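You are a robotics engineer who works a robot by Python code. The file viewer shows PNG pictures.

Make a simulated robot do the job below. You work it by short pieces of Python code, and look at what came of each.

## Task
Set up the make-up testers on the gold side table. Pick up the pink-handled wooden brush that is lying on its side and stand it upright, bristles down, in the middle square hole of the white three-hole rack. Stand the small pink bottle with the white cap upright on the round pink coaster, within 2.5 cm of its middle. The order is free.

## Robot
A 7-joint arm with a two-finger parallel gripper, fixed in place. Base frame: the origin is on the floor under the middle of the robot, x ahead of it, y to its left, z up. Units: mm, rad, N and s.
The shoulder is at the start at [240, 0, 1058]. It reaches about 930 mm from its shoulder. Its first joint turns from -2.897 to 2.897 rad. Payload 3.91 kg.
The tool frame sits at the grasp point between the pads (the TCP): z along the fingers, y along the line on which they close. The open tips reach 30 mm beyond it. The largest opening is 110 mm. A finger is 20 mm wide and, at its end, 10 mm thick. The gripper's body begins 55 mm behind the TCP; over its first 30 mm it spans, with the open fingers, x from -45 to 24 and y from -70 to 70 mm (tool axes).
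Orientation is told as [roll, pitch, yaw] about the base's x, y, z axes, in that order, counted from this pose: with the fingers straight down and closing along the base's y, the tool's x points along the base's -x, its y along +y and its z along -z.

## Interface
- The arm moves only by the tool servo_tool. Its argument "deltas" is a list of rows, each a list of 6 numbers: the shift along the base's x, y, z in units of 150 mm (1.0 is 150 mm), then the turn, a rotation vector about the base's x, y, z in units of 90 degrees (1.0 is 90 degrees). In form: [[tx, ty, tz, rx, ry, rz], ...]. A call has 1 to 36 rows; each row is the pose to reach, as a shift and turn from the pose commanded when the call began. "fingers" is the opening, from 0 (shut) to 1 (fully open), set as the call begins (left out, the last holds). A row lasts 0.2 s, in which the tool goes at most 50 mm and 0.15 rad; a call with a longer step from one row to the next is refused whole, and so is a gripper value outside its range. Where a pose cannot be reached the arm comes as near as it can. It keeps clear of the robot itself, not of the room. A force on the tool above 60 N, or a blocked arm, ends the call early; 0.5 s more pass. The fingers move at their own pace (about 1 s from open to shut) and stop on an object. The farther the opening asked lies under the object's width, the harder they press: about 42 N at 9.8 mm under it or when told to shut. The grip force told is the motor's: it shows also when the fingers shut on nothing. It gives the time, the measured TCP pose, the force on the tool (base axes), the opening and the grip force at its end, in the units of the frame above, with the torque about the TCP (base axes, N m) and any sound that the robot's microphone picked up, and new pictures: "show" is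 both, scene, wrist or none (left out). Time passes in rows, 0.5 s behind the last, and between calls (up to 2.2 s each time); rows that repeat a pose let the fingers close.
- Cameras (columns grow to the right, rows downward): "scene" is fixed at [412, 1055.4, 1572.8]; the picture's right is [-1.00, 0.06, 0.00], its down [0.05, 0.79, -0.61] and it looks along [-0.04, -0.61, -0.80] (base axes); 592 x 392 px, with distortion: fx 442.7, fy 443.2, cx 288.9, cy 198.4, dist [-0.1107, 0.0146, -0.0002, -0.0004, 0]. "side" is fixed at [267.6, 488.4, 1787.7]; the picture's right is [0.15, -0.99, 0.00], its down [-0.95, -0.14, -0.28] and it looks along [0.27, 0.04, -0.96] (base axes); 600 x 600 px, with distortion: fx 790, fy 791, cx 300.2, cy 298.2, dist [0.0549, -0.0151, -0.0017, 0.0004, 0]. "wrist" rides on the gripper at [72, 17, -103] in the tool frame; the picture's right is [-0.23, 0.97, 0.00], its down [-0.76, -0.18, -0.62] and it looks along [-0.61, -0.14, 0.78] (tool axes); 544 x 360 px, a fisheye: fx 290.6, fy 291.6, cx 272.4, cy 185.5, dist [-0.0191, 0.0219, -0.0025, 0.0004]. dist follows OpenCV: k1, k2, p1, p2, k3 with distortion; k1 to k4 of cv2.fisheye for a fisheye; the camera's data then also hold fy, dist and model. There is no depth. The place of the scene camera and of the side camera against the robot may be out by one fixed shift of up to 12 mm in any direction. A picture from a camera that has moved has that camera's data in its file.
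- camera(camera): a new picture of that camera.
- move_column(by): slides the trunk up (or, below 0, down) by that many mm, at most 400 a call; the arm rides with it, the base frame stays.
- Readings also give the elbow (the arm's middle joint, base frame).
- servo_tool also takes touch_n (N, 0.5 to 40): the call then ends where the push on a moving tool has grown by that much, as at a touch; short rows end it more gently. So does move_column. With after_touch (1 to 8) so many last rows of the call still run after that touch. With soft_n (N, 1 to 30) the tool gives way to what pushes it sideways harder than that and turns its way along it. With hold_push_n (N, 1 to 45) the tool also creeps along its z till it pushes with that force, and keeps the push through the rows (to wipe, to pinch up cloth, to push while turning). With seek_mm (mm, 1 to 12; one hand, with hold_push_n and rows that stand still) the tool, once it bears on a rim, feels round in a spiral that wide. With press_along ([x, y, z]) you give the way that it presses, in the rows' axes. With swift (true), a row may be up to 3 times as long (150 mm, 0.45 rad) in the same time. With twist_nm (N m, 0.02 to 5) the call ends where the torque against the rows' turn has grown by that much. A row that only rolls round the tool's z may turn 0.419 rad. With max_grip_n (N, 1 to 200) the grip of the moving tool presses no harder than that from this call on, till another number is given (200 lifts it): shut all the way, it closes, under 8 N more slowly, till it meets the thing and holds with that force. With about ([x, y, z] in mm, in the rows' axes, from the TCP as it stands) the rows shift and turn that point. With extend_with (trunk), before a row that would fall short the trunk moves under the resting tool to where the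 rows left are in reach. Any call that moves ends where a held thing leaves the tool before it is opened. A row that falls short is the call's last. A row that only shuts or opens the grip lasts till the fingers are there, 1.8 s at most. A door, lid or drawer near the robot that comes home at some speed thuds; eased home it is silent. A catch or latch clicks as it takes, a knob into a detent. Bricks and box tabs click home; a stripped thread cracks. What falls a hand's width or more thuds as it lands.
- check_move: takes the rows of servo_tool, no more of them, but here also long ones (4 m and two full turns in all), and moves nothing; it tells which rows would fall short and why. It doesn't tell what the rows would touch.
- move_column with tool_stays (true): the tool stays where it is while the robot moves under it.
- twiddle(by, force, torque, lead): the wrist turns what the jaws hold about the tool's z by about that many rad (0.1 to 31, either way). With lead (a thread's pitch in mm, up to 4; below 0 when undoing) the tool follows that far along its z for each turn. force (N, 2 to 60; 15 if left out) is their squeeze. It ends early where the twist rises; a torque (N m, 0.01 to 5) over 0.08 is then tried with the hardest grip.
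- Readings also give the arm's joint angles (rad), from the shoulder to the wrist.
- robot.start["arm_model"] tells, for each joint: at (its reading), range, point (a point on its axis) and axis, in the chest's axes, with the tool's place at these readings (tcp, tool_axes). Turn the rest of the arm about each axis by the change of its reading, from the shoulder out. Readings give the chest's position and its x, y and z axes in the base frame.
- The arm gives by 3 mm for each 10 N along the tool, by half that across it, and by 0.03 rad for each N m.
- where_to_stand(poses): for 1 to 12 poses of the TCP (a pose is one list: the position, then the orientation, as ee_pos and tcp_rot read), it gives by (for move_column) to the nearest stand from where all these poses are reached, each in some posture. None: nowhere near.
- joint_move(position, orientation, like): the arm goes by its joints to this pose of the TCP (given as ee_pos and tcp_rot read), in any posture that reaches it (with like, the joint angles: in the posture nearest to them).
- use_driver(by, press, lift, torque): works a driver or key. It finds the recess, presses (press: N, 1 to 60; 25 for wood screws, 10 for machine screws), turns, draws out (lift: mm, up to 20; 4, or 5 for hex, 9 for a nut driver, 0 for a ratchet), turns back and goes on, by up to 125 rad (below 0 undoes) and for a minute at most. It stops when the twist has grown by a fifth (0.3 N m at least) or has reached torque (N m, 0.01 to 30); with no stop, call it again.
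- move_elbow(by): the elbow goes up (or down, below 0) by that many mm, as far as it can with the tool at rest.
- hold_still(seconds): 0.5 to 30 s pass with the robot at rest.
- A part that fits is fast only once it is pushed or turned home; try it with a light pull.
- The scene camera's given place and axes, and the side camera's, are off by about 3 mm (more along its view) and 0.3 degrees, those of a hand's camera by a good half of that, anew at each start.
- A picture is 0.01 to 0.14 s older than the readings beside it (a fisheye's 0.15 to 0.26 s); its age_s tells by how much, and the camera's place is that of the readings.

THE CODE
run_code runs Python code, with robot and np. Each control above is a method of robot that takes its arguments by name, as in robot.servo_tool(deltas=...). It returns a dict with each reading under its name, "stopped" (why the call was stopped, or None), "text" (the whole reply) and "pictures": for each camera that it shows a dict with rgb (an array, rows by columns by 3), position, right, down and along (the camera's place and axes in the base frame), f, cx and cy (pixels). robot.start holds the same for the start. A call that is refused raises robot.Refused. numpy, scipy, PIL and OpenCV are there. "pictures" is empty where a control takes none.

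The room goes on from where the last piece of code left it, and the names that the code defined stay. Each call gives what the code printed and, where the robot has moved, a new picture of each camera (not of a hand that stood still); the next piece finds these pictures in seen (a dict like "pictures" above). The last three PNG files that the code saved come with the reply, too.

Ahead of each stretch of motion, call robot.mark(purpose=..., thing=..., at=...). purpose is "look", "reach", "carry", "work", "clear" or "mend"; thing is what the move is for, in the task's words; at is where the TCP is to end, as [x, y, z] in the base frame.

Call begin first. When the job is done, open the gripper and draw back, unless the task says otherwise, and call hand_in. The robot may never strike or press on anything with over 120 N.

Request:
begin()

```text
The code runs in /workdir/runs/start0.
time_s: 0.0
ee_pos: [-31.6, 405.0, 1063.2]
tcp_rot: [-0.001, 0.0, 0.002]
wrist_force: [0.2, 0.3, 0.1]
ft_torque: [0.01, 0.01, 0.0]
grip_width: 110.1
finger_force: 0.0
joint angles: [-1.255, 1.904, -1.316, 1.686, -1.204, 1.772, -0.12]
elbow: [312.0, 331.1, 1183.7]
trunk travel left (down, up): [-573.0, 109.0]
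chest position: [140.0, -0.1, 1058.8]
chest axes: [[1.0, -0.0002, 0.0], [0.0002, 1.0, 0.0], [0.0, 0.0, 1.0]]
at 0 s; pictures: scene, wrist, side
```

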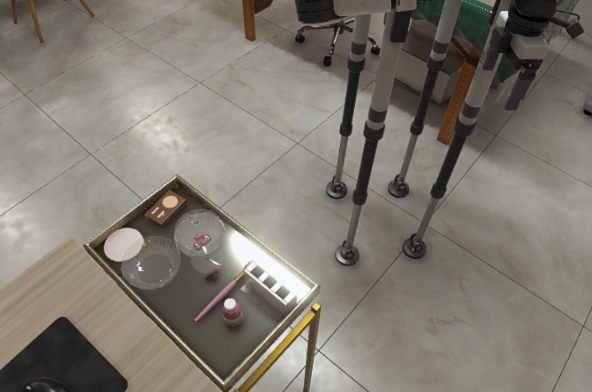

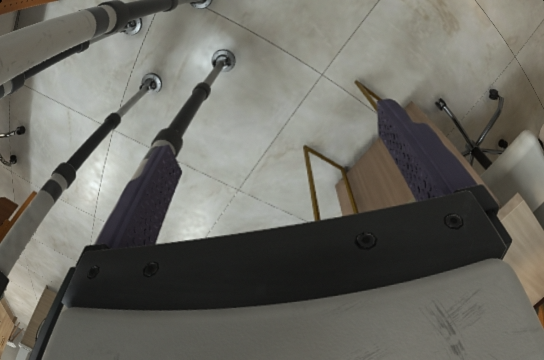

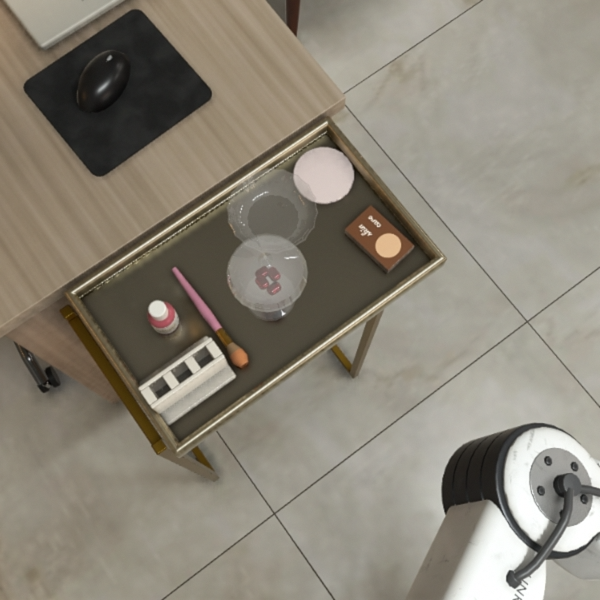

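```python
import cv2, json
from PIL import Image
print(robot.start.keys())
print(robot.start['arm_model'])
P=robot.start['pictures']
for k,v in P.items():
    print(k,{a:b for a,b in v.items() if a!='rgb'})
def crop(img,x0,y0,x1,y1,s,name):
    c=img[y0:y1,x0:x1]
    c=cv2.resize(c,None,fx=s,fy=s,interpolation=cv2.INTER_CUBIC)
    Image.fromarray(c).save(name)
crop(P['side']['rgb'],110,240,290,440,5,'a.png')
crop(P['scene']['rgb'],170,230,330,350,6,'b.png')
crop(P['scene']['rgb'],80,165,250,305,6,'c.png')
```

```text
dict_keys(['stopped', 'text', 'time_s', 'ee_pos', 'tcp_rot', 'wrist_force', 'ft_torque', 'grip_width', 'finger_force', 'joint angles', 'elbow', 'trunk travel left (down, up)', 'chest position', 'chest axes', 'pictures', 'arm_model'])
{'at': [-1.25559, 1.90346, -1.31615, 1.68581, -1.20358, 1.77081, -0.1199], 'range': [[-2.86234, 2.86234], [-1.15192, 2.16421], [-2.56563, 2.56563], [0.03491, 2.56563], [-2.86234, 2.86234], [-2.00713, 2.00713], [-3.00197, 3.00197]], 'point': [[100.0, 0.0, 100.0], [100.0, 0.0, 0.0], [131.6, 97.1, 35.3], [172.1, 331.3, 126.0], [66.5, 377.2, 161.3], [-171.7, 405.9, 210.1], [-171.8, 405.9, 140.1]], 'axis': [[0.0, 0.0, -1.0], [0.9508, -0.3099, 0.0], [0.293, 0.8986, 0.3266], [0.1416, -0.3786, 0.9147], [-0.973, 0.1171, 0.1991], [-0.1195, -0.9928, 0.0001], [-0.0004, 0.0, -1.0]], 'slides': [False, False, False, False, False, False, False], 'tcp': [-171.8, 405.9, 5.1], 'tool_axes': [[-1.0, -0.0001, 0.0004], [-0.0001, 1.0, 0.0], [-0.0004, 0.0, -1.0]]}
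scene {'position': array([ 412. , 1055.4, 1572.8]), 'right': array([-0.9982,  0.0605,  0.    ]), 'down': array([ 0.0481,  0.7935, -0.6066]), 'along': array([-0.0367, -0.6055, -0.795 ]), 'f': 442.7, 'cx': 288.9, 'cy': 198.4, 'fy': 443.2, 'dist': array([-0.1107,  0.0146, -0.0002, -0.0004,  0.    ]), 'model': 'radial', 'age_s': 0.07}
wrist {'position': array([-104.3,  422.7, 1167.6]), 'right': array([ 2.292e-01,  9.734e-01, -3.000e-04]), 'down': array([ 0.7614, -0.179 ,  0.6231]), 'along': array([ 0.6065, -0.143 , -0.7822]), 'f': 290.6, 'cx': 272.4, 'cy': 185.5, 'fy': 291.6, 'dist': array([-0.0191,  0.0219, -0.0025,  0.0004]), 'model': 'fisheye', 'age_s': 0.236}
side {'position': array([ 267.6,  488.4, 1787.7]), 'right': array([ 0.1461, -0.9893,  0.    ]), 'down': array([-0.9507, -0.1404, -0.2766]), 'along': array([ 0.2736,  0.0404, -0.961 ]), 'f': 790.0, 'cx': 300.2, 'cy': 298.2, 'fy': 791.0, 'dist': array([ 0.0549, -0.0151, -0.0017,  0.0004,  0.    ]), 'model': 'radial', 'age_s': 0.08}
at 0 s; pictures: a.png, b.png, c.png
```

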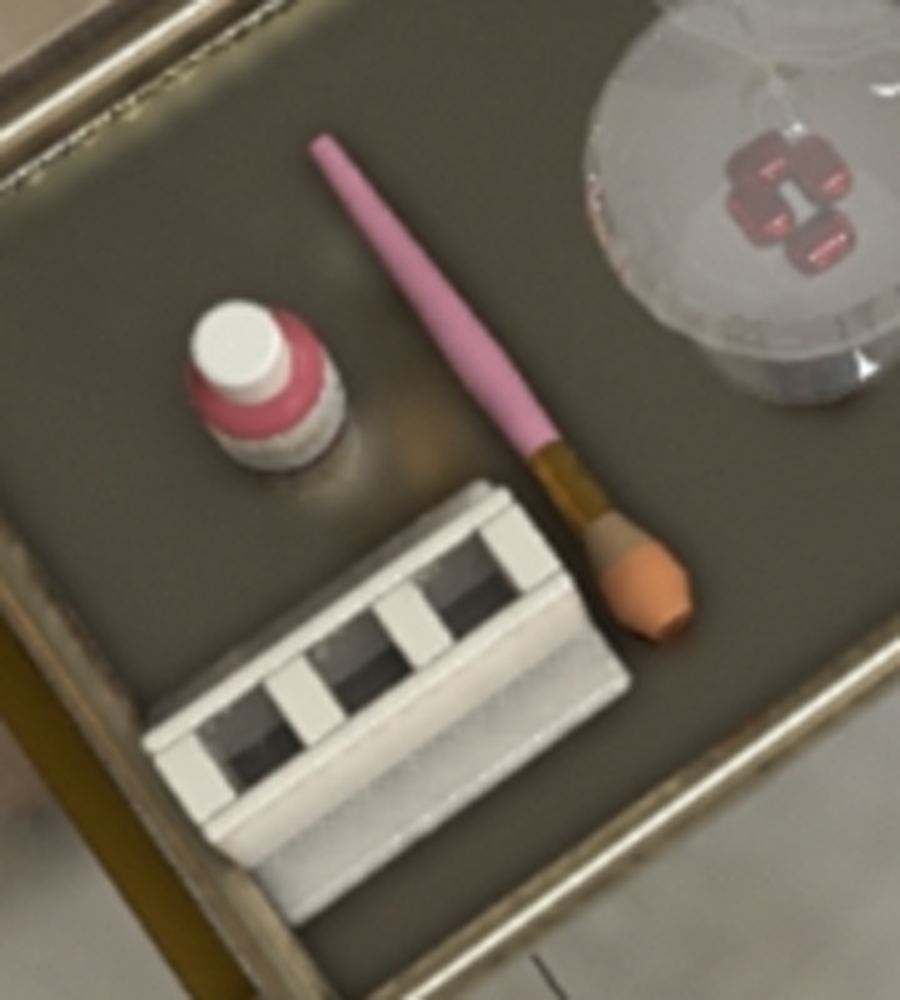

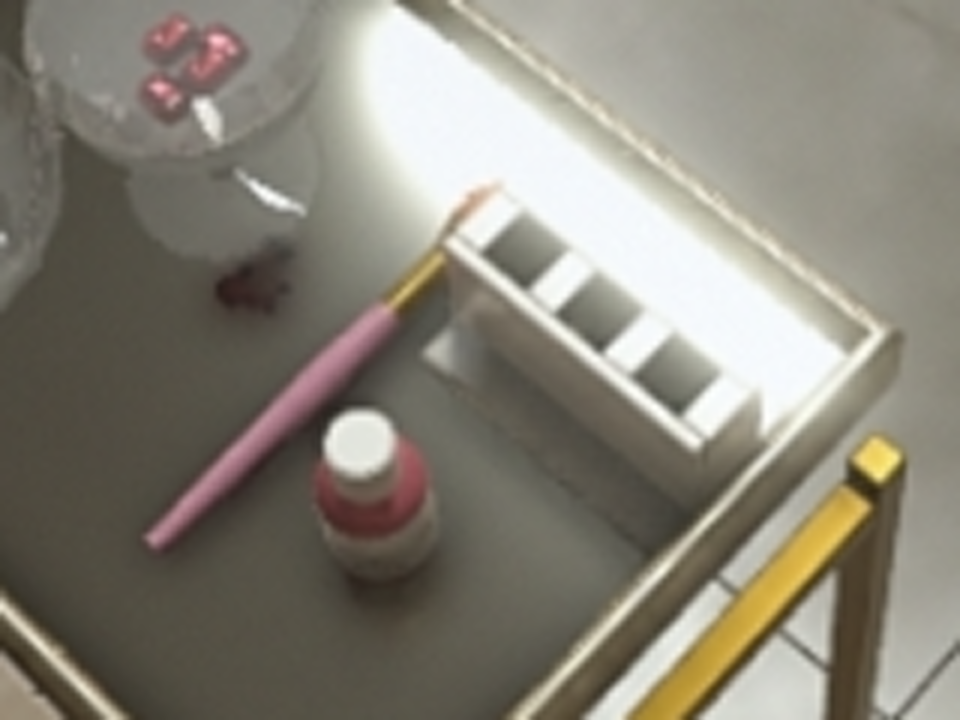

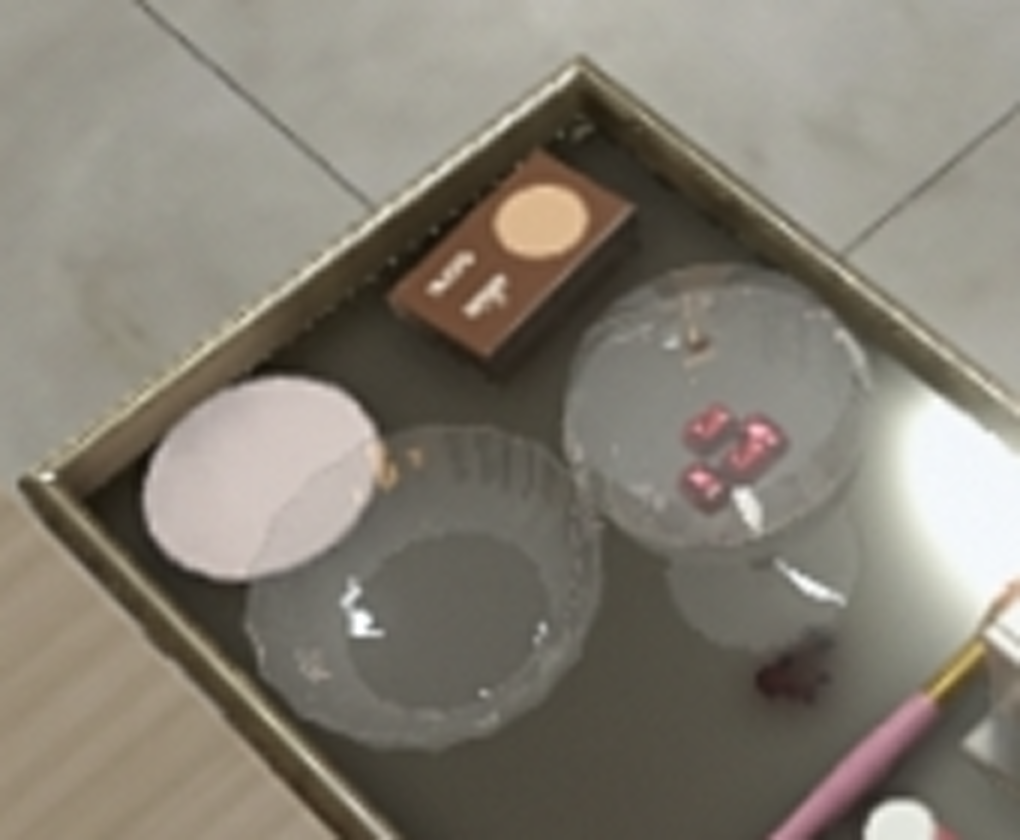

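```python
def avgpic(cam,n=6):
    ims=[robot.camera(camera=cam)['pictures'][cam] for i in range(n)]
    d=dict(ims[0]); d['rgb']=np.mean([i['rgb'].astype(float) for i in ims],0).round().astype(np.uint8); return d
SC=avgpic('scene'); SD=avgpic('side')
def Kof(c): return np.array([[c['f'],0,c['cx']],[0,c['fy'],c['cy']],[0,0,1.]])
def Rof(c):
    R=np.array([c['right'],c['down'],c['along']],float)
    u,s,v=np.linalg.svd(R); return u@v
def ray(c,uv):
    p=np.array(uv,float).reshape(1,1,2)
    if c['model']=='fisheye': n=cv2.fisheye.undistortPoints(p,Kof(c),np.array(c['dist'],float))
    else: n=cv2.undistortPoints(p,Kof(c),np.array(c['dist'],float))
    d=Rof(c).T@np.array([*n.ravel(),1]); return np.array(c['position'],float),d/np.linalg.norm(d)
def proj(c,X):
    X=np.atleast_2d(np.array(X,float)); Y=(X-c['position'])@Rof(c).T
    if c['model']=='fisheye': p,_=cv2.fisheye.projectPoints(Y.reshape(-1,1,3),np.zeros(3),np.zeros(3),Kof(c),np.array(c['dist'],float))
    else: p,_=cv2.projectPoints(Y,np.zeros(3),np.zeros(3),Kof(c),np.array(c['dist'],float))
    return p.reshape(-1,2)
def tri(*obs):
    A=np.zeros((3,3));b=np.zeros(3);rs=[ray(c,uv) for c,uv in obs]
    for o,d in rs:
        M=np.eye(3)-np.outer(d,d);A+=M;b+=M@o
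    X=np.linalg.solve(A,b)
    return X.round(1),[round(float(np.linalg.norm(np.cross(X-o,d))),1) for o,d in rs]
def onz(c,uv,z):
    o,d=ray(c,uv); return (o+d*(z-o[2])/d[2]).round(1)
def gcrop(img,x0,y0,x1,y1,s,name,step=10,gamma=1.0,pts=None):
    c=img[y0:y1,x0:x1]
    c=(255*(c/255.)**gamma).astype(np.uint8)
    c=cv2.resize(c,None,fx=s,fy=s,interpolation=cv2.INTER_CUBIC).copy()
    for x in range((x0+step-1)//step*step,x1,step):
        X=int((x-x0+.5)*s); cv2.line(c,(X,0),(X,8),(0,255,255),1); cv2.putText(c,str(x),(X-12,20),0,.38,(0,255,255),1)
    for y in range((y0+step-1)//step*step,y1,step):
        Y=int((y-y0+.5)*s); cv2.line(c,(0,Y),(8,Y),(0,255,255),1); cv2.putText(c,str(y),(10,Y+4),0,.38,(0,255,255),1)
    if pts is not None:
        for p in pts: cv2.circle(c,(int((p[0]-x0+.5)*s),int((p[1]-y0+.5)*s)),2,(0,255,0),-1)
    Image.fromarray(c).save(name)
A=lambda x,y:(110+x/5-.5,240+y/5-.5)
B=lambda x,y:(170+x/6-.5,230+y/6-.5)
C=lambda x,y:(80+x/6-.5,165+y/6-.5)
pairs={'handle end':(A(320,141),B(150,543)),'ferrule':(A(543,448),B(391,311)),'cap':(A(236,343),B(360,442)),
'rack c1':(A(505,490),B(445,240)),'rack c2':(A(145,742),B(697,450)),'rack c3':(A(213,840),B(757,396)),
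'hole mid':(A(360,661),B(599,313)),'hole1':(A(466,585),B(528,252)),'hole3':(A(251,738),B(677,375)),
'coaster':((324,175),C(263,478)),'tray c1':((443,259),C(580,60)),'tray c2':((329,118),C(25,480)),'tray c3':((179,453),B(890,330)),
'box':((388,245),C(541,220)),'box c':((414,246),C(636,208)),'dish':((267,271),C(718,405)),'bowl':((272,210),C(423,585))}
for k,(a,b) in pairs.items(): print(k,tri((SD,a),(SC,b)))
gcrop(SD['rgb'],130,320,260,430,8,'a.png')
gcrop(SC['rgb'],225,250,310,330,11,'b.png')
gcrop(SD['rgb'],210,100,450,330,4,'c.png',20)
```

```text
handle end (array([579.8, 712.8, 744.6]), [2.5, 2.5])
ferrule (array([500.8, 635.7, 751.3]), [2.8, 2.8])
cap (array([503.6, 709.9, 809.6]), [2.5, 2.5])
rack c1 (array([477.7, 636.3, 800.8]), [2.3, 2.3])
rack c2 (array([400.2, 714.4, 800.6]), [2.9, 2.9])
rack c3 (array([379.7, 694. , 793.4]), [2.6, 2.6])
hole mid (array([428.7, 665. , 799.7]), [2.6, 2.6])
hole1 (array([451.3, 641.9, 800.5]), [2.9, 2.9])
hole3 (array([405.1, 688.3, 800.2]), [2.9, 2.9])
coaster (array([751.7, 525.6, 739.3]), [1.9, 1.9])
tray c1 (array([643.8, 346.2, 759.2]), [0.4, 0.4])
tray c2 (array([836.4, 530.3, 752.1]), [1.3, 1.3])
tray c3 (array([331.6, 655.9, 757.2]), [2.6, 2.6])
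box (array([653.8, 422.8, 754.5]), [1.5, 1.5])
box c (array([644.8, 389.2, 728.6]), [22.9, 22.9])
dish (array([561.3, 574.4, 848.1]), [2.6, 2.6])
bowl (array([677. , 588.9, 765. ]), [1.9, 1.9])
at 0 s; pictures: a.png, b.png, c.png
```

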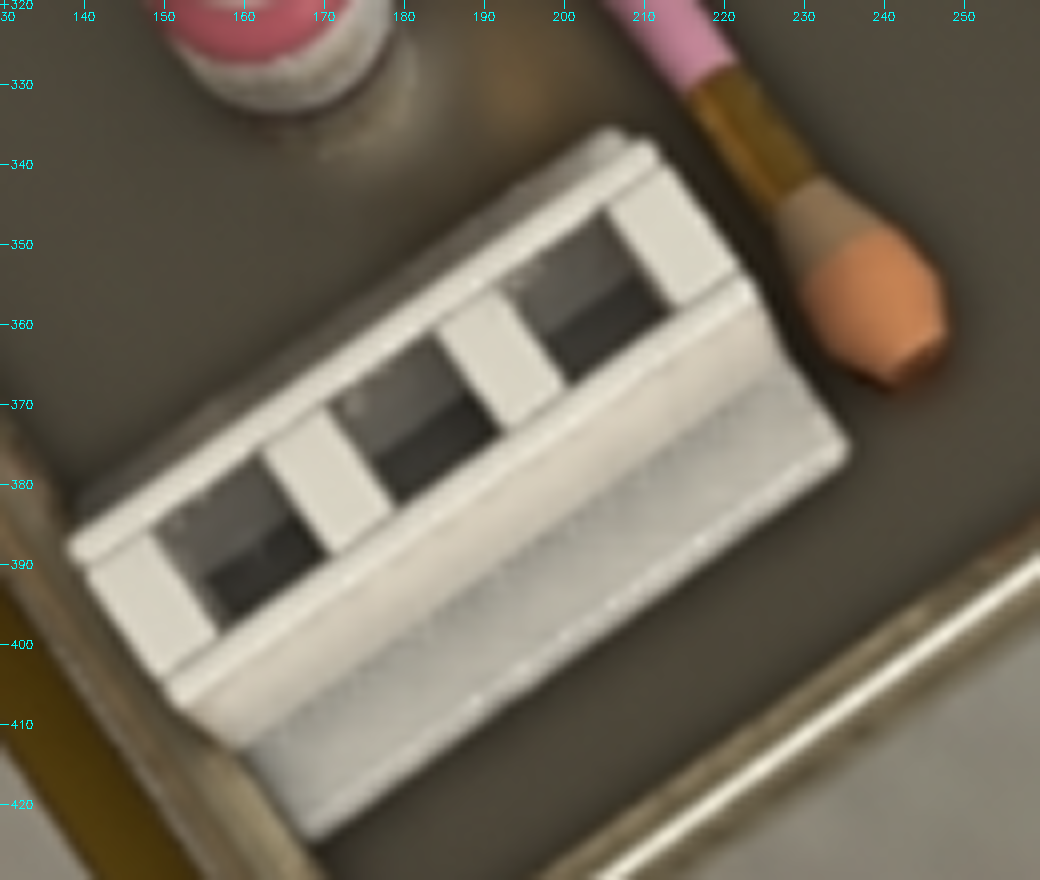

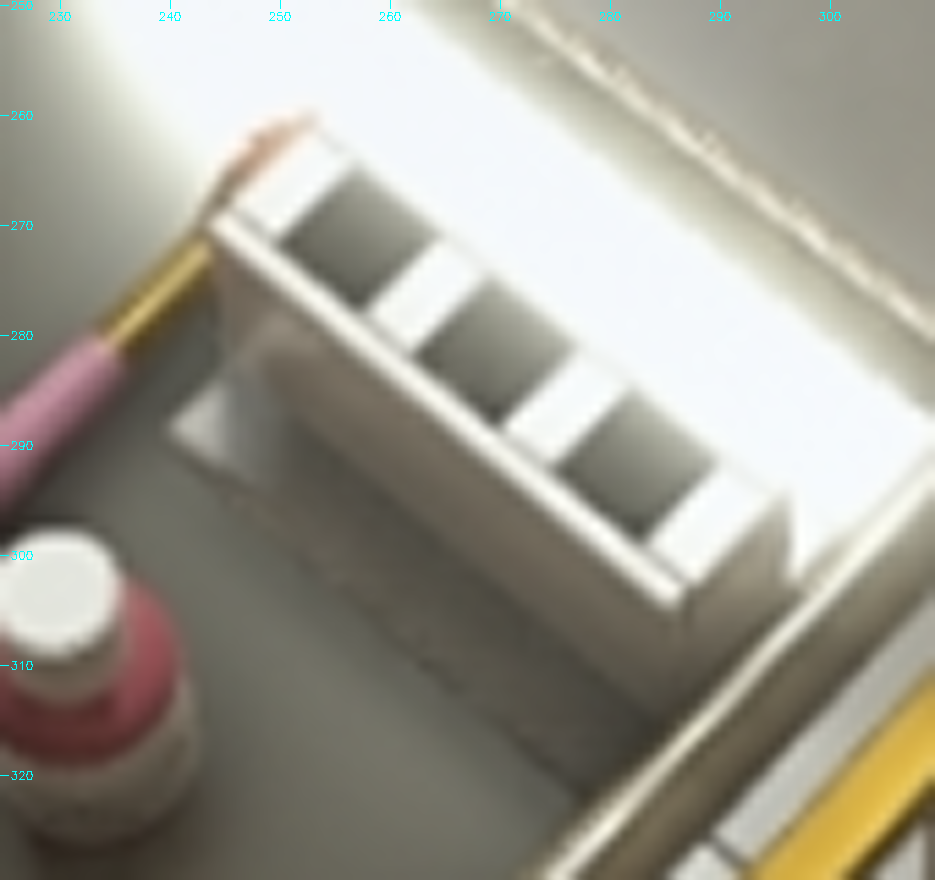

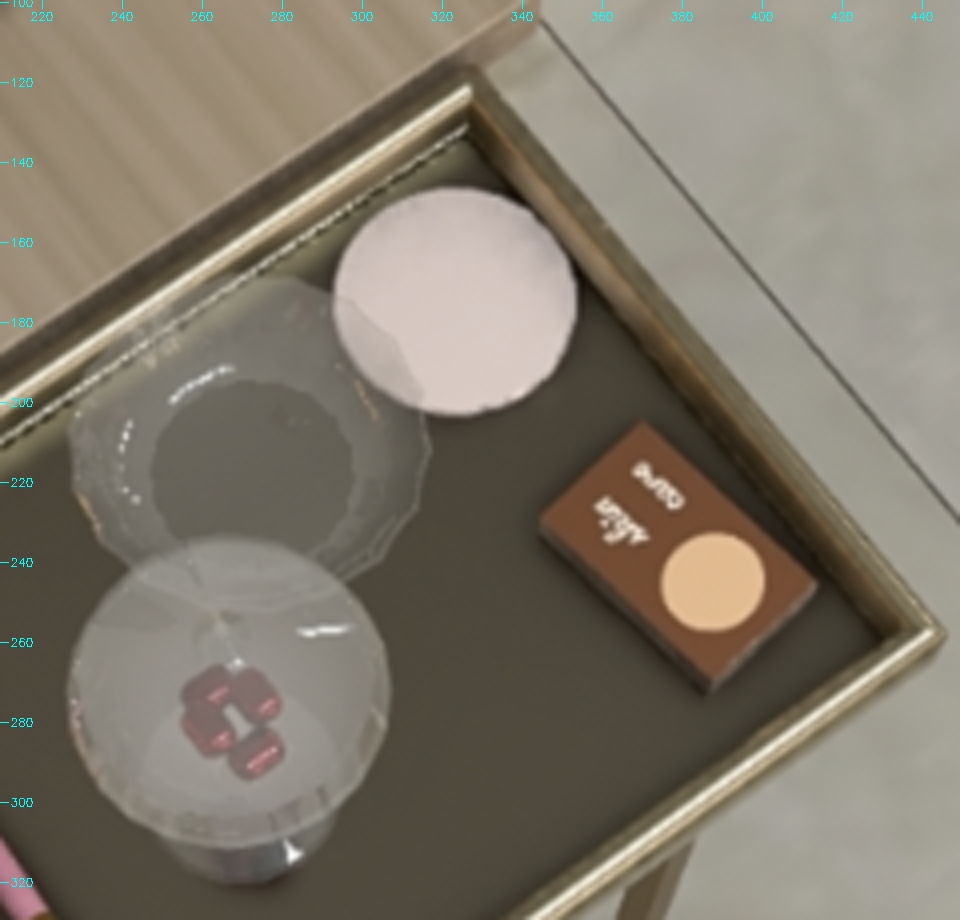

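```python
from scipy.spatial.transform import Rotation as Ro, Slerp
R0=np.diag([-1.,1,-1])
def R_from_rpy(rpy): return Ro.from_euler('xyz',rpy).as_matrix()@R0
def rpy_from_R(R): return Ro.from_matrix(R@R0.T).as_euler('xyz')
ez=np.array([0,0,1.])
def Rha(hdeg,adeg):
    h=np.array([np.cos(np.radians(hdeg)),np.sin(np.radians(hdeg)),0]);a=np.radians(adeg)
    z=h*np.sin(a)-ez*np.cos(a);x=h*np.cos(a)+ez*np.sin(a);return np.c_[x,np.cross(z,x),z]
cmd={'p':np.array(robot.start['ee_pos'],float),'R':R_from_rpy(robot.start['tcp_rot'])}
def path(wps,v=40.,w=0.12,smooth=0.18,p0=None,Rs=None,hold=0):
    ps=[cmd['p'] if p0 is None else p0]+[np.array(p,float) for p,R in wps]; Rl=[cmd['R'] if Rs is None else Rs]+[R for p,R in wps]
    L=[max(np.linalg.norm(ps[i+1]-ps[i])/v,Ro.from_matrix(Rl[i+1]@Rl[i].T).magnitude()/w,1e-3) for i in range(len(wps))]
    T=np.r_[0,np.cumsum(L)]; sl=Slerp(T,Ro.from_matrix(Rl)); ps=np.array(ps)
    n=int(np.ceil(T[-1]))+2
    vel=np.minimum(1,np.minimum(np.arange(1,n+1),np.arange(n,0,-1))/3.); s=np.cumsum(vel)/vel.sum()*T[-1]
    out=[]
    for t in s:
        t=min(t,T[-1]); hw=min(smooth*T[-1],1.2,t,T[-1]-t) if len(wps)>1 else 0
        tt=np.clip(t+np.linspace(-hw,hw,9),0,T[-1])
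        out.append((np.array([np.interp(tt,T,ps[:,k]).mean() for k in range(3)]),sl(tt).mean().as_matrix()))
    return out+[out[-1]]*hold
def rows(poses): return [[*((p-cmd['p'])/150),*(Ro.from_matrix(R@cmd['R'].T).as_rotvec()/(np.pi/2))] for p,R in poses]
log=[]
def go(poses,**kw):
    r=robot.servo_tool(deltas=[[float(x) for x in q] for q in rows(poses)],**kw)
    if r['stopped']: cmd['p']=np.array(r['ee_pos'],float);cmd['R']=R_from_rpy(r['tcp_rot'])
    else: cmd['p'],cmd['R']=poses[-1][0].copy(),poses[-1][1].copy()
    log.append(r); print(r['text']); return r
Rb=Rha(45,22)
pb=np.array([503.6,709.9,798])
hover=pb-Rb[:,2]*95
ps=path([([250,600,1010],Ro.from_rotvec(Ro.from_matrix(Rb@cmd['R'].T).as_rotvec()*.6).as_matrix()@cmd['R']),(hover,Rb)])
print(len(ps),hover,rpy_from_R(Rb))
print(robot.check_move(deltas=rows(ps))['text'])
print(robot.check_move(deltas=rows(ps[3::4]+[ps[-1],(pb,Rb),(pb+[0,0,130],Rb),(np.array([751.7,525.6,930]),Rb),(np.array([751.7,525.6,800]),Rb)]))['text'])
gcrop(P['wrist']['rgb'],0,0,544,360,2,'a.png',40,0.7)
gcrop(SC['rgb'],470,0,592,130,7,'b.png',20,0.7)
```

```text
22 [478.43574806 684.73574806 886.08246618] [ 0.          0.38397244 -2.35619449]
every row is in reach
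every row is in reach
at 0 s; pictures: scene, wrist, side, a.png, b.png
```

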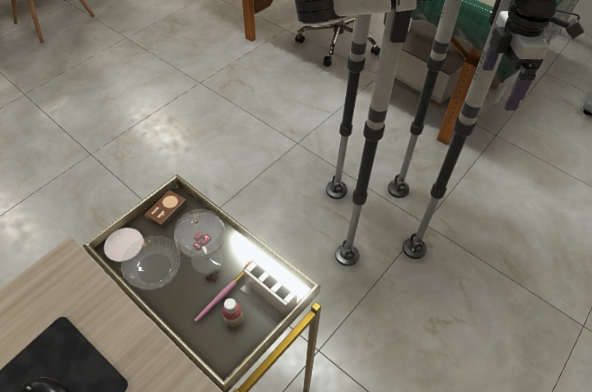

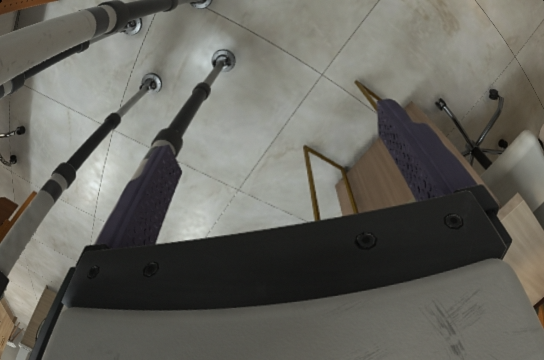

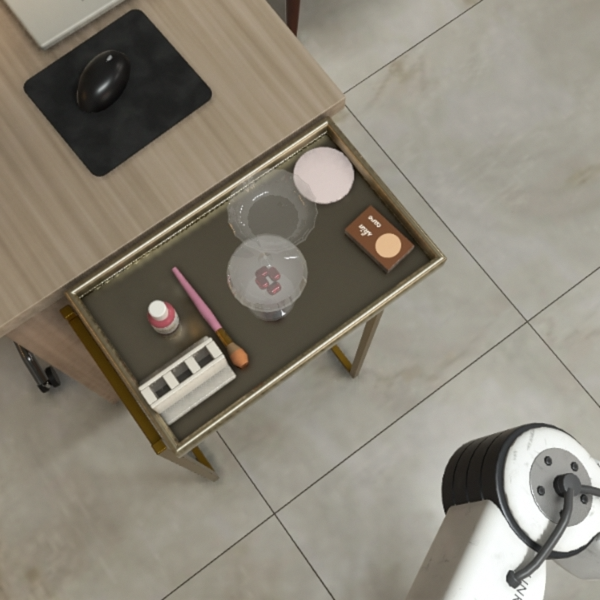

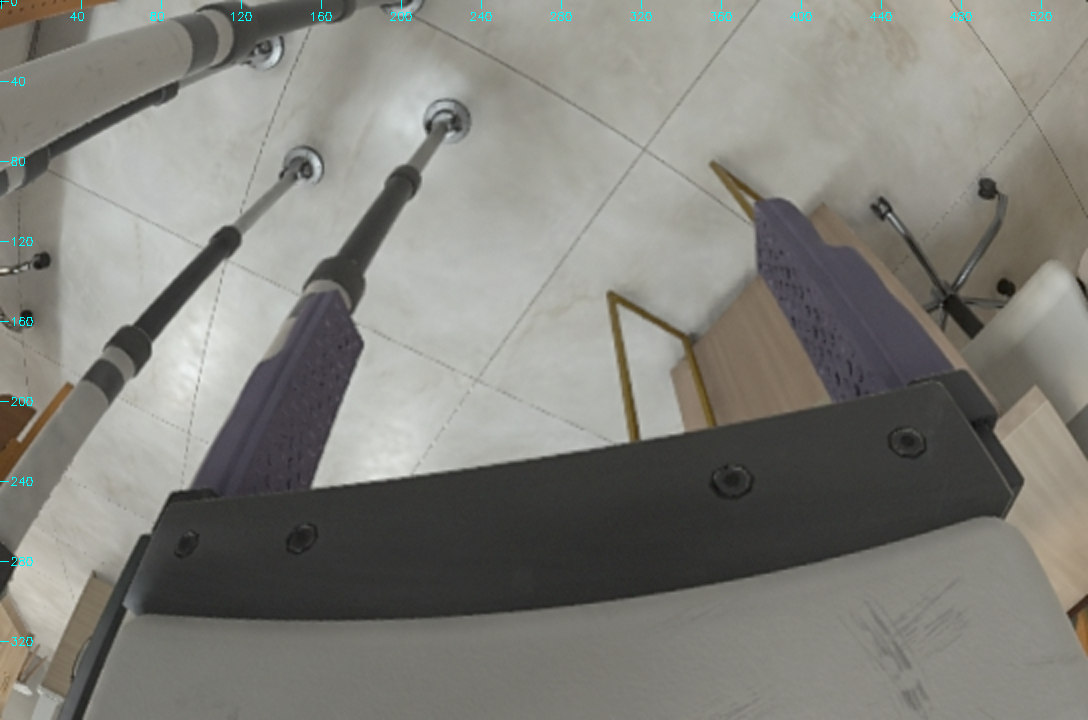

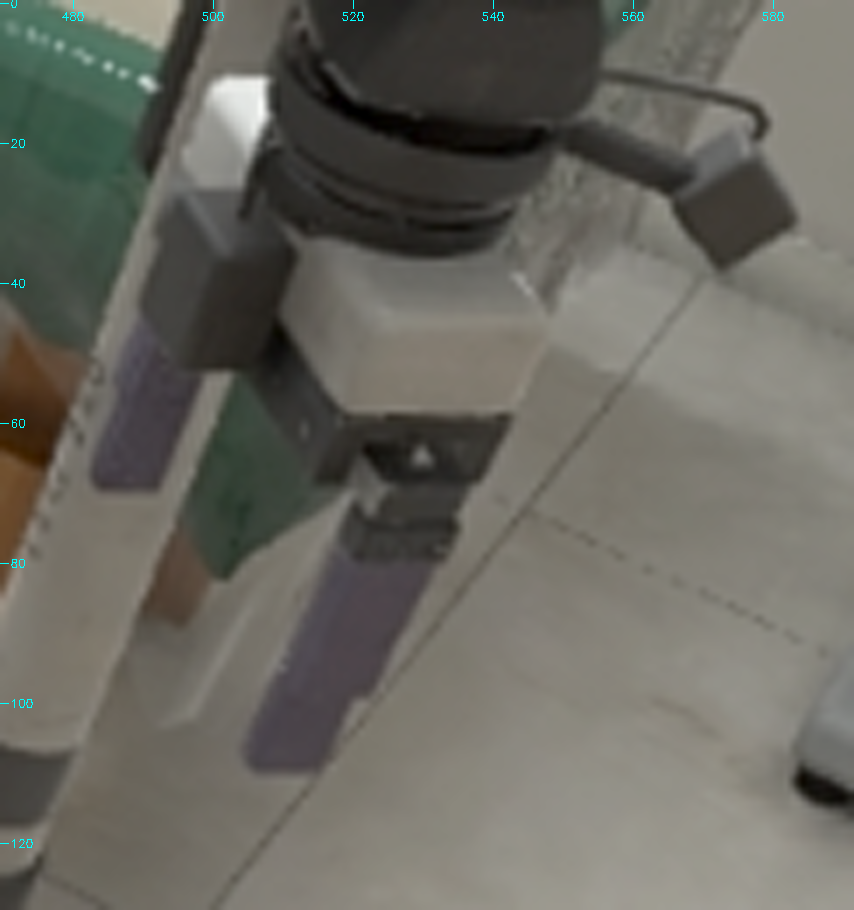

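```python
robot.mark(purpose='reach',thing='small pink bottle with the white cap',at=pb.tolist())
r=go(ps,fingers=0.56)
W1=avgpic('wrist',4);SC1=avgpic('scene',4);SD1=avgpic('side',4);r1=r
gcrop(W1['rgb'],0,0,544,300,2,'a.png',40,0.8,pts=proj(W1,[[503.6,709.9,809.6],[428.7,665,799.7],[579.8,712.8,744.6],[500.8,635.7,751.3]]))
```

```text
time_s: 4.9
ee_pos: [478.2, 685.1, 886.8]
tcp_rot: [0.001, 0.383, -2.357]
wrist_force: [0.3, -0.8, 1.3]
ft_torque: [0.0, 0.01, 0.03]
grip_width: 61.4
finger_force: 0.1
joint angles: [-0.764, 1.674, -1.695, 1.052, -1.754, 1.321, 1.072]
elbow: [472.3, 271.8, 1092.2]
joints allow a turn about the tool's z of: [1.92, -4.014]
trunk travel left (down, up): [-573.0, 109.0]
chest position: [141.2, -1.2, 1058.2]
chest axes: [[1.0, 0.0, -0.0001], [0.0, 1.0, 0.0001], [0.0001, -0.0001, 1.0]]
at 5 s; pictures: scene, wrist, side, a.png
```

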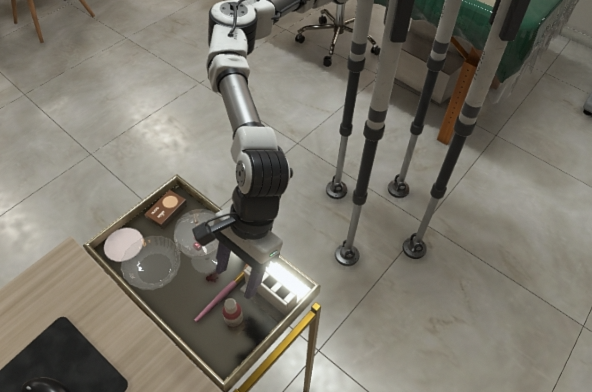

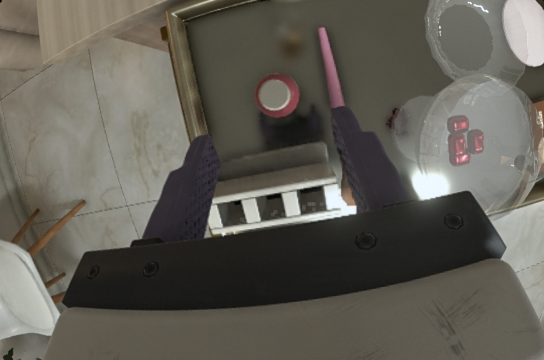

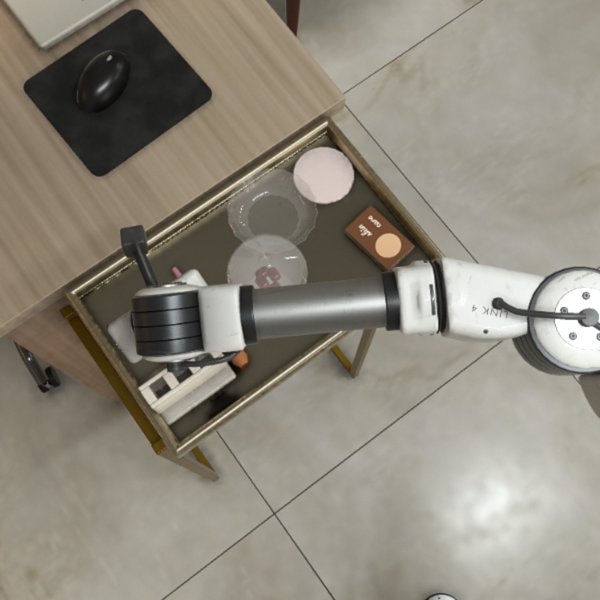

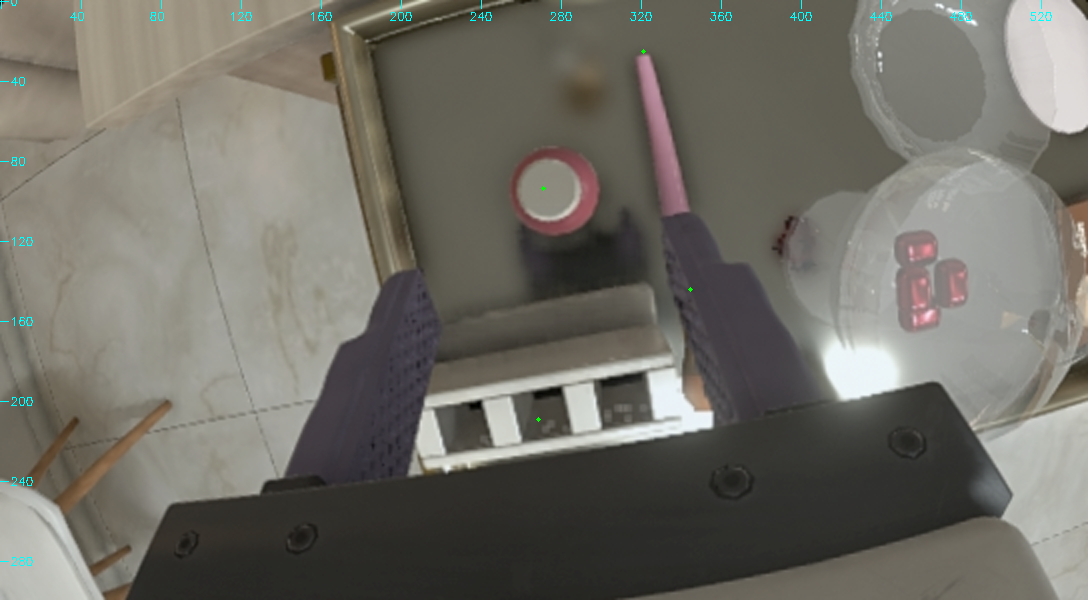

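```python
def tool2base(r,X): return np.array(r['ee_pos'])+np.atleast_2d(X)@R_from_rpy(r['tcp_rot']).T
def tips(r):
    w=r['grip_width']/2
    return tool2base(r,[[sx*10,sy*(w+t),30] for sx in(-1,1) for sy in(-1,1) for t in (0,10)])
def body(r): return tool2base(r,[[x,y,z] for x in(-24,24) for y in(-70,70) for z in (-55,-85)])
gcrop(W1['rgb'],170,10,400,250,4,'a.png',20,0.7,pts=proj(W1,tips(r1)))
gcrop(SC1['rgb'],180,190,310,335,7,'b.png',10,0.7,pts=proj(SC1,np.r_[tips(r1),body(r1),[W1['position']]]))
def circ(c,r,n=24): t=np.linspace(0,2*np.pi,n,endpoint=False); return np.array(c)+np.c_[r*np.cos(t),r*np.sin(t),0*t]
gcrop(SC['rgb'],210,285,255,335,16,'c.png',10,0.7,pts=proj(SC,np.r_[circ([506,710,810],10.5),circ([506,710,785],17),circ([506,710,740],17)]))
print(tri((SD,A(236,343)),(SC,B(360,442)),(W1,(273.7,94))))
print(W1['position'], R_from_rpy(r1['tcp_rot']).T@(W1['position']-r1['ee_pos']))
```

```text
(array([504. , 709.3, 808.5]), [2.3, 2.7, 0.9])
[ 510.9  693.4 1008.5] [  72.383641     17.33208154 -102.02586665]
at 5 s; pictures: a.png, b.png, c.png
```

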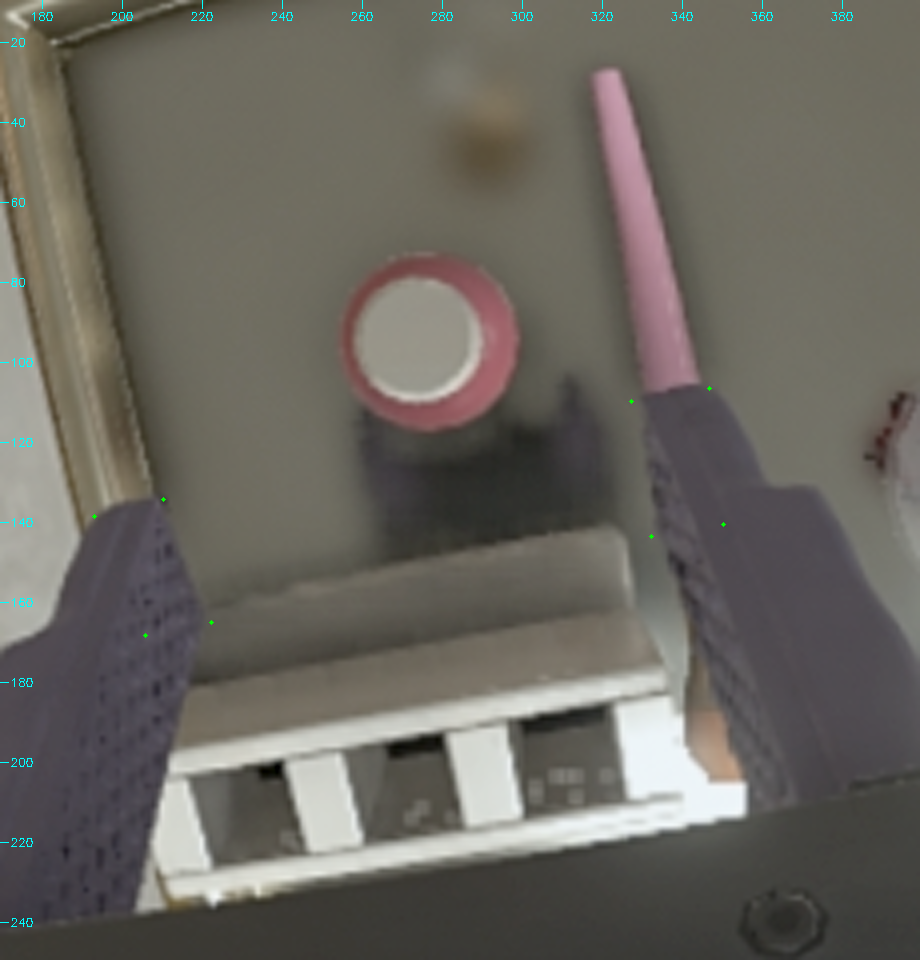

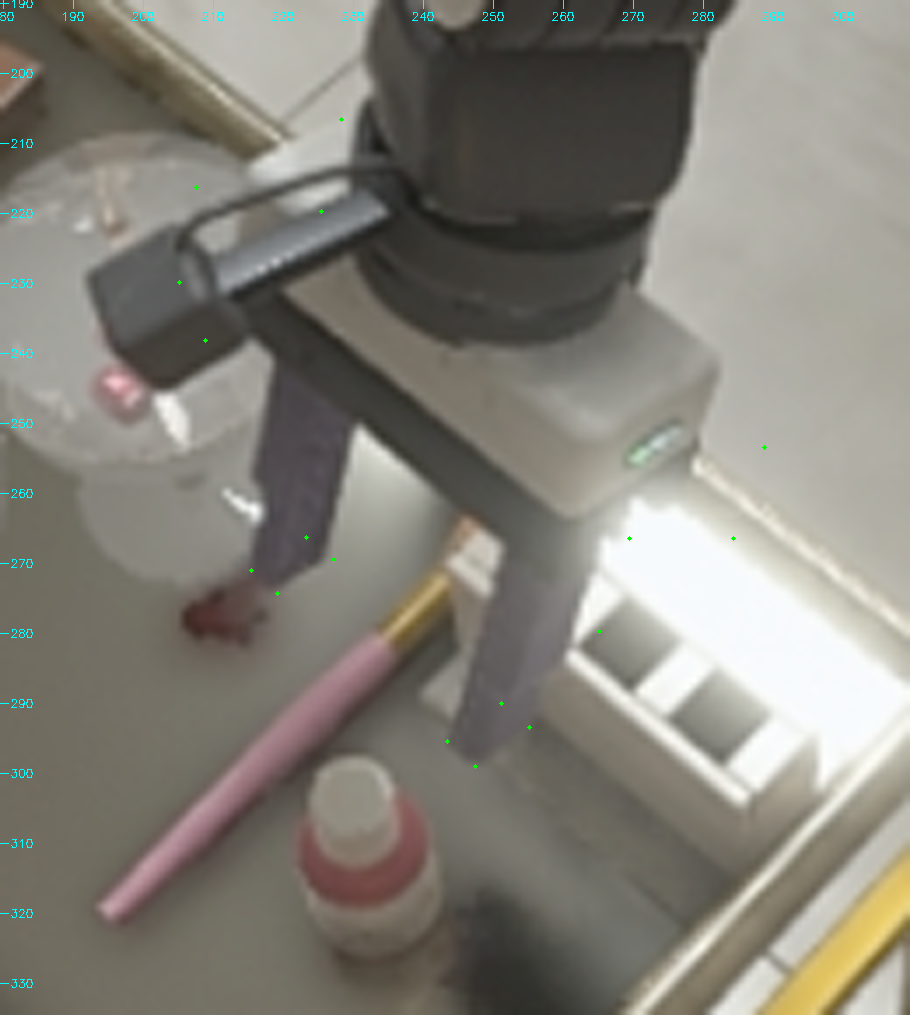

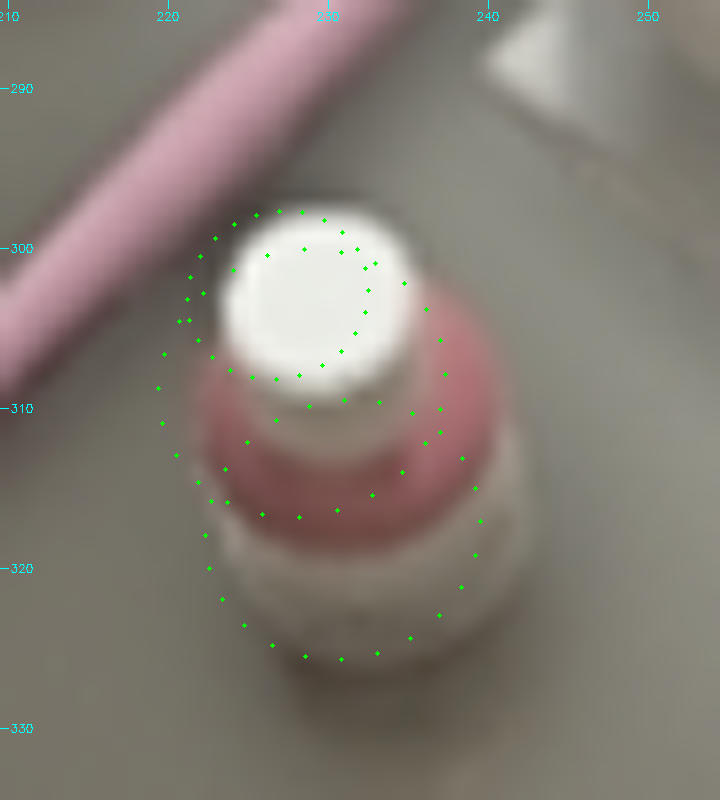

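```python
from scipy.optimize import least_squares
D=lambda x,y:(210+x/4-.5,100+y/4-.5)
def fitcirc(obs,x0):
    def f(x):
        return np.concatenate([[np.linalg.norm((lambda o,d:(o+d*(x[2]-o[2])/d[2]))(*ray(c,uv))[:2]+off-x[:2])-x[3] for uv in L] for c,L,off in obs])
    s=least_squares(f,x0); return s.x.round(1),np.abs(s.fun).mean().round(2)
oSD=np.array([-2.,0]);oSC=np.array([3.,0])
print('bowl',fitcirc([(SD,[D(*p) for p in [(68,430),(100,540),(432,450),(420,500),(385,560),(330,295),(270,275),(140,320),(400,350),(260,612)]],oSD),
 (SC,[C(*p) for p in [(245,620),(265,680),(340,735),(420,750),(490,735),(560,675),(600,570),(590,490),(530,440),(450,425),(290,505)]],oSC)],[677,589,765,60]))
print('dish',fitcirc([(SD,[D(*p) for p in [(68,690),(230,537),(391,690),(230,847),(115,580),(345,583),(345,800),(110,795)]],oSD),
 (SC,[C(*p) for p in [(565,420),(730,262),(872,385),(700,560),(610,310),(835,300),(830,500),(600,515)]],oSC),
 (W1,[(416,150),(430,103),(455,80),(485,74),(425,185)],np.zeros(2))],[561,574,848,50]))
print('coaster',fitcirc([(SD,[D(*p) for p in [(333,300),(455,186),(578,300),(455,416),(370,218),(542,220),(542,382),(370,383)]],oSD),
 (SC,[C(*p) for p in [(143,495),(290,375),(383,460),(235,580),(190,410),(355,400),(330,545),(165,550)]],oSC)],[751,525,740,42]))
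print('rack base corners',tri((SD,(205.8,335.3)),(SC,(240,288.3)),(W1,(326,140))))
gcrop(SD['rgb'],140,290,190,345,16,'c.png',10,0.8,pts=proj(SD,np.r_[circ([506,709.5,809],10.8),circ([506,709.5,778],18),circ([506,709.5,742],18)]))
gcrop(SD['rgb'],205,320,260,380,16,'b.png',10,0.8)
```

```text
bowl (array([676.5, 588.5, 765.3,  63.3]), np.float64(1.04))
dish (array([560.9, 574.3, 847. ,  52.5]), np.float64(2.29))
coaster (array([751.7, 526.4, 742. ,  44.4]), np.float64(0.41))
rack base corners (array([491.7, 650.8, 746.7]), [2.0, 4.2, 2.3])
at 5 s; pictures: c.png, b.png
```

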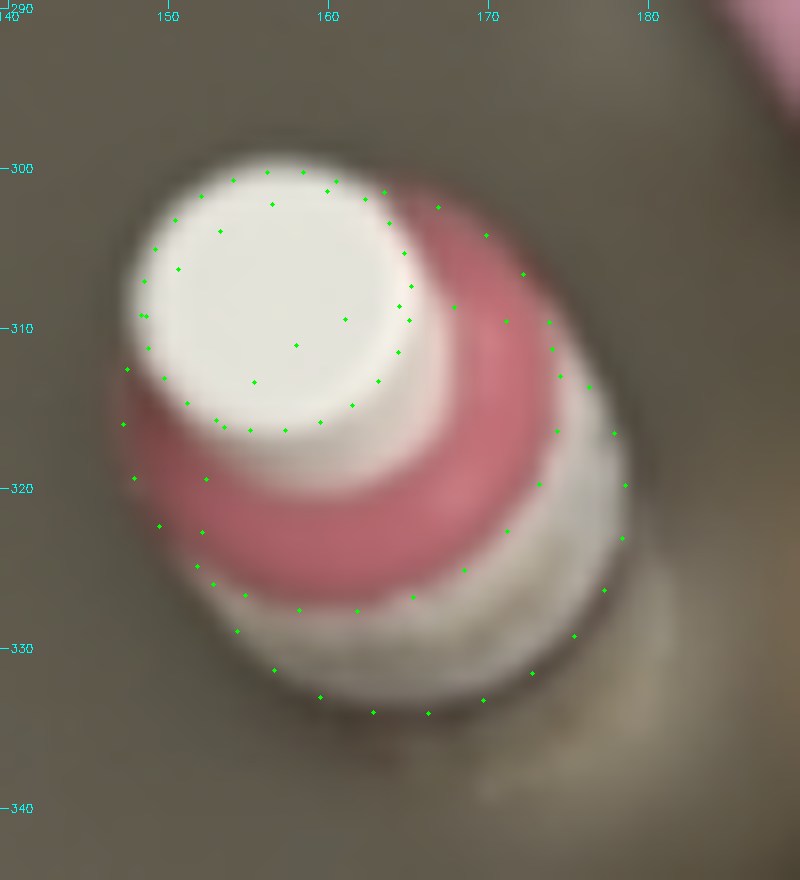

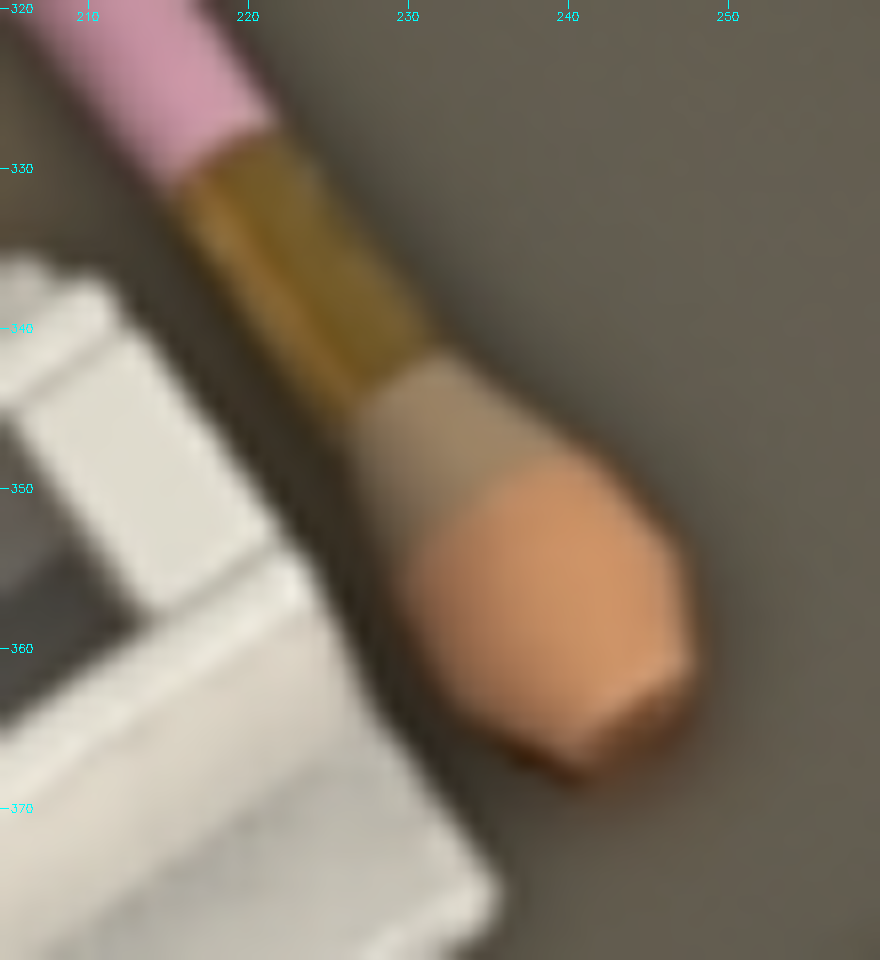

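```python
bc=np.array([504.6,709.0,775.])
pb=bc-21*Rb[:,2]
robot.mark(purpose='reach',thing='small pink bottle with the white cap',at=pb.tolist())
r=go(path([(pb,Rb)],v=22))
W2=avgpic('wrist',3);SC2=avgpic('scene',3);r2=r
gcrop(W2['rgb'],130,0,544,260,2,'a.png',20,0.7,pts=proj(W2,np.r_[tips(r2),circ([504.6,709,809],11),circ([504.6,709,780],18)]))
```

```text
time_s: 6.6
ee_pos: [498.2, 705.4, 794.8]
tcp_rot: [0.001, 0.381, -2.355]
wrist_force: [0.5, 0.1, 0.7]
ft_torque: [-0.03, 0.0, 0.01]
grip_width: 61.4
finger_force: 0.1
joint angles: [-0.85, 1.532, -1.749, 0.843, -1.801, 1.189, 0.988]
elbow: [451.3, 296.1, 1036.4]
joints allow a turn about the tool's z of: [2.094, -4.014]
trunk travel left (down, up): [-573.0, 109.0]
chest position: [141.1, -1.1, 1058.2]
chest axes: [[1.0, 0.0, -0.0001], [0.0, 1.0, -0.0001], [0.0001, 0.0001, 1.0]]
at 7 s; pictures: scene, wrist, side, a.png
```

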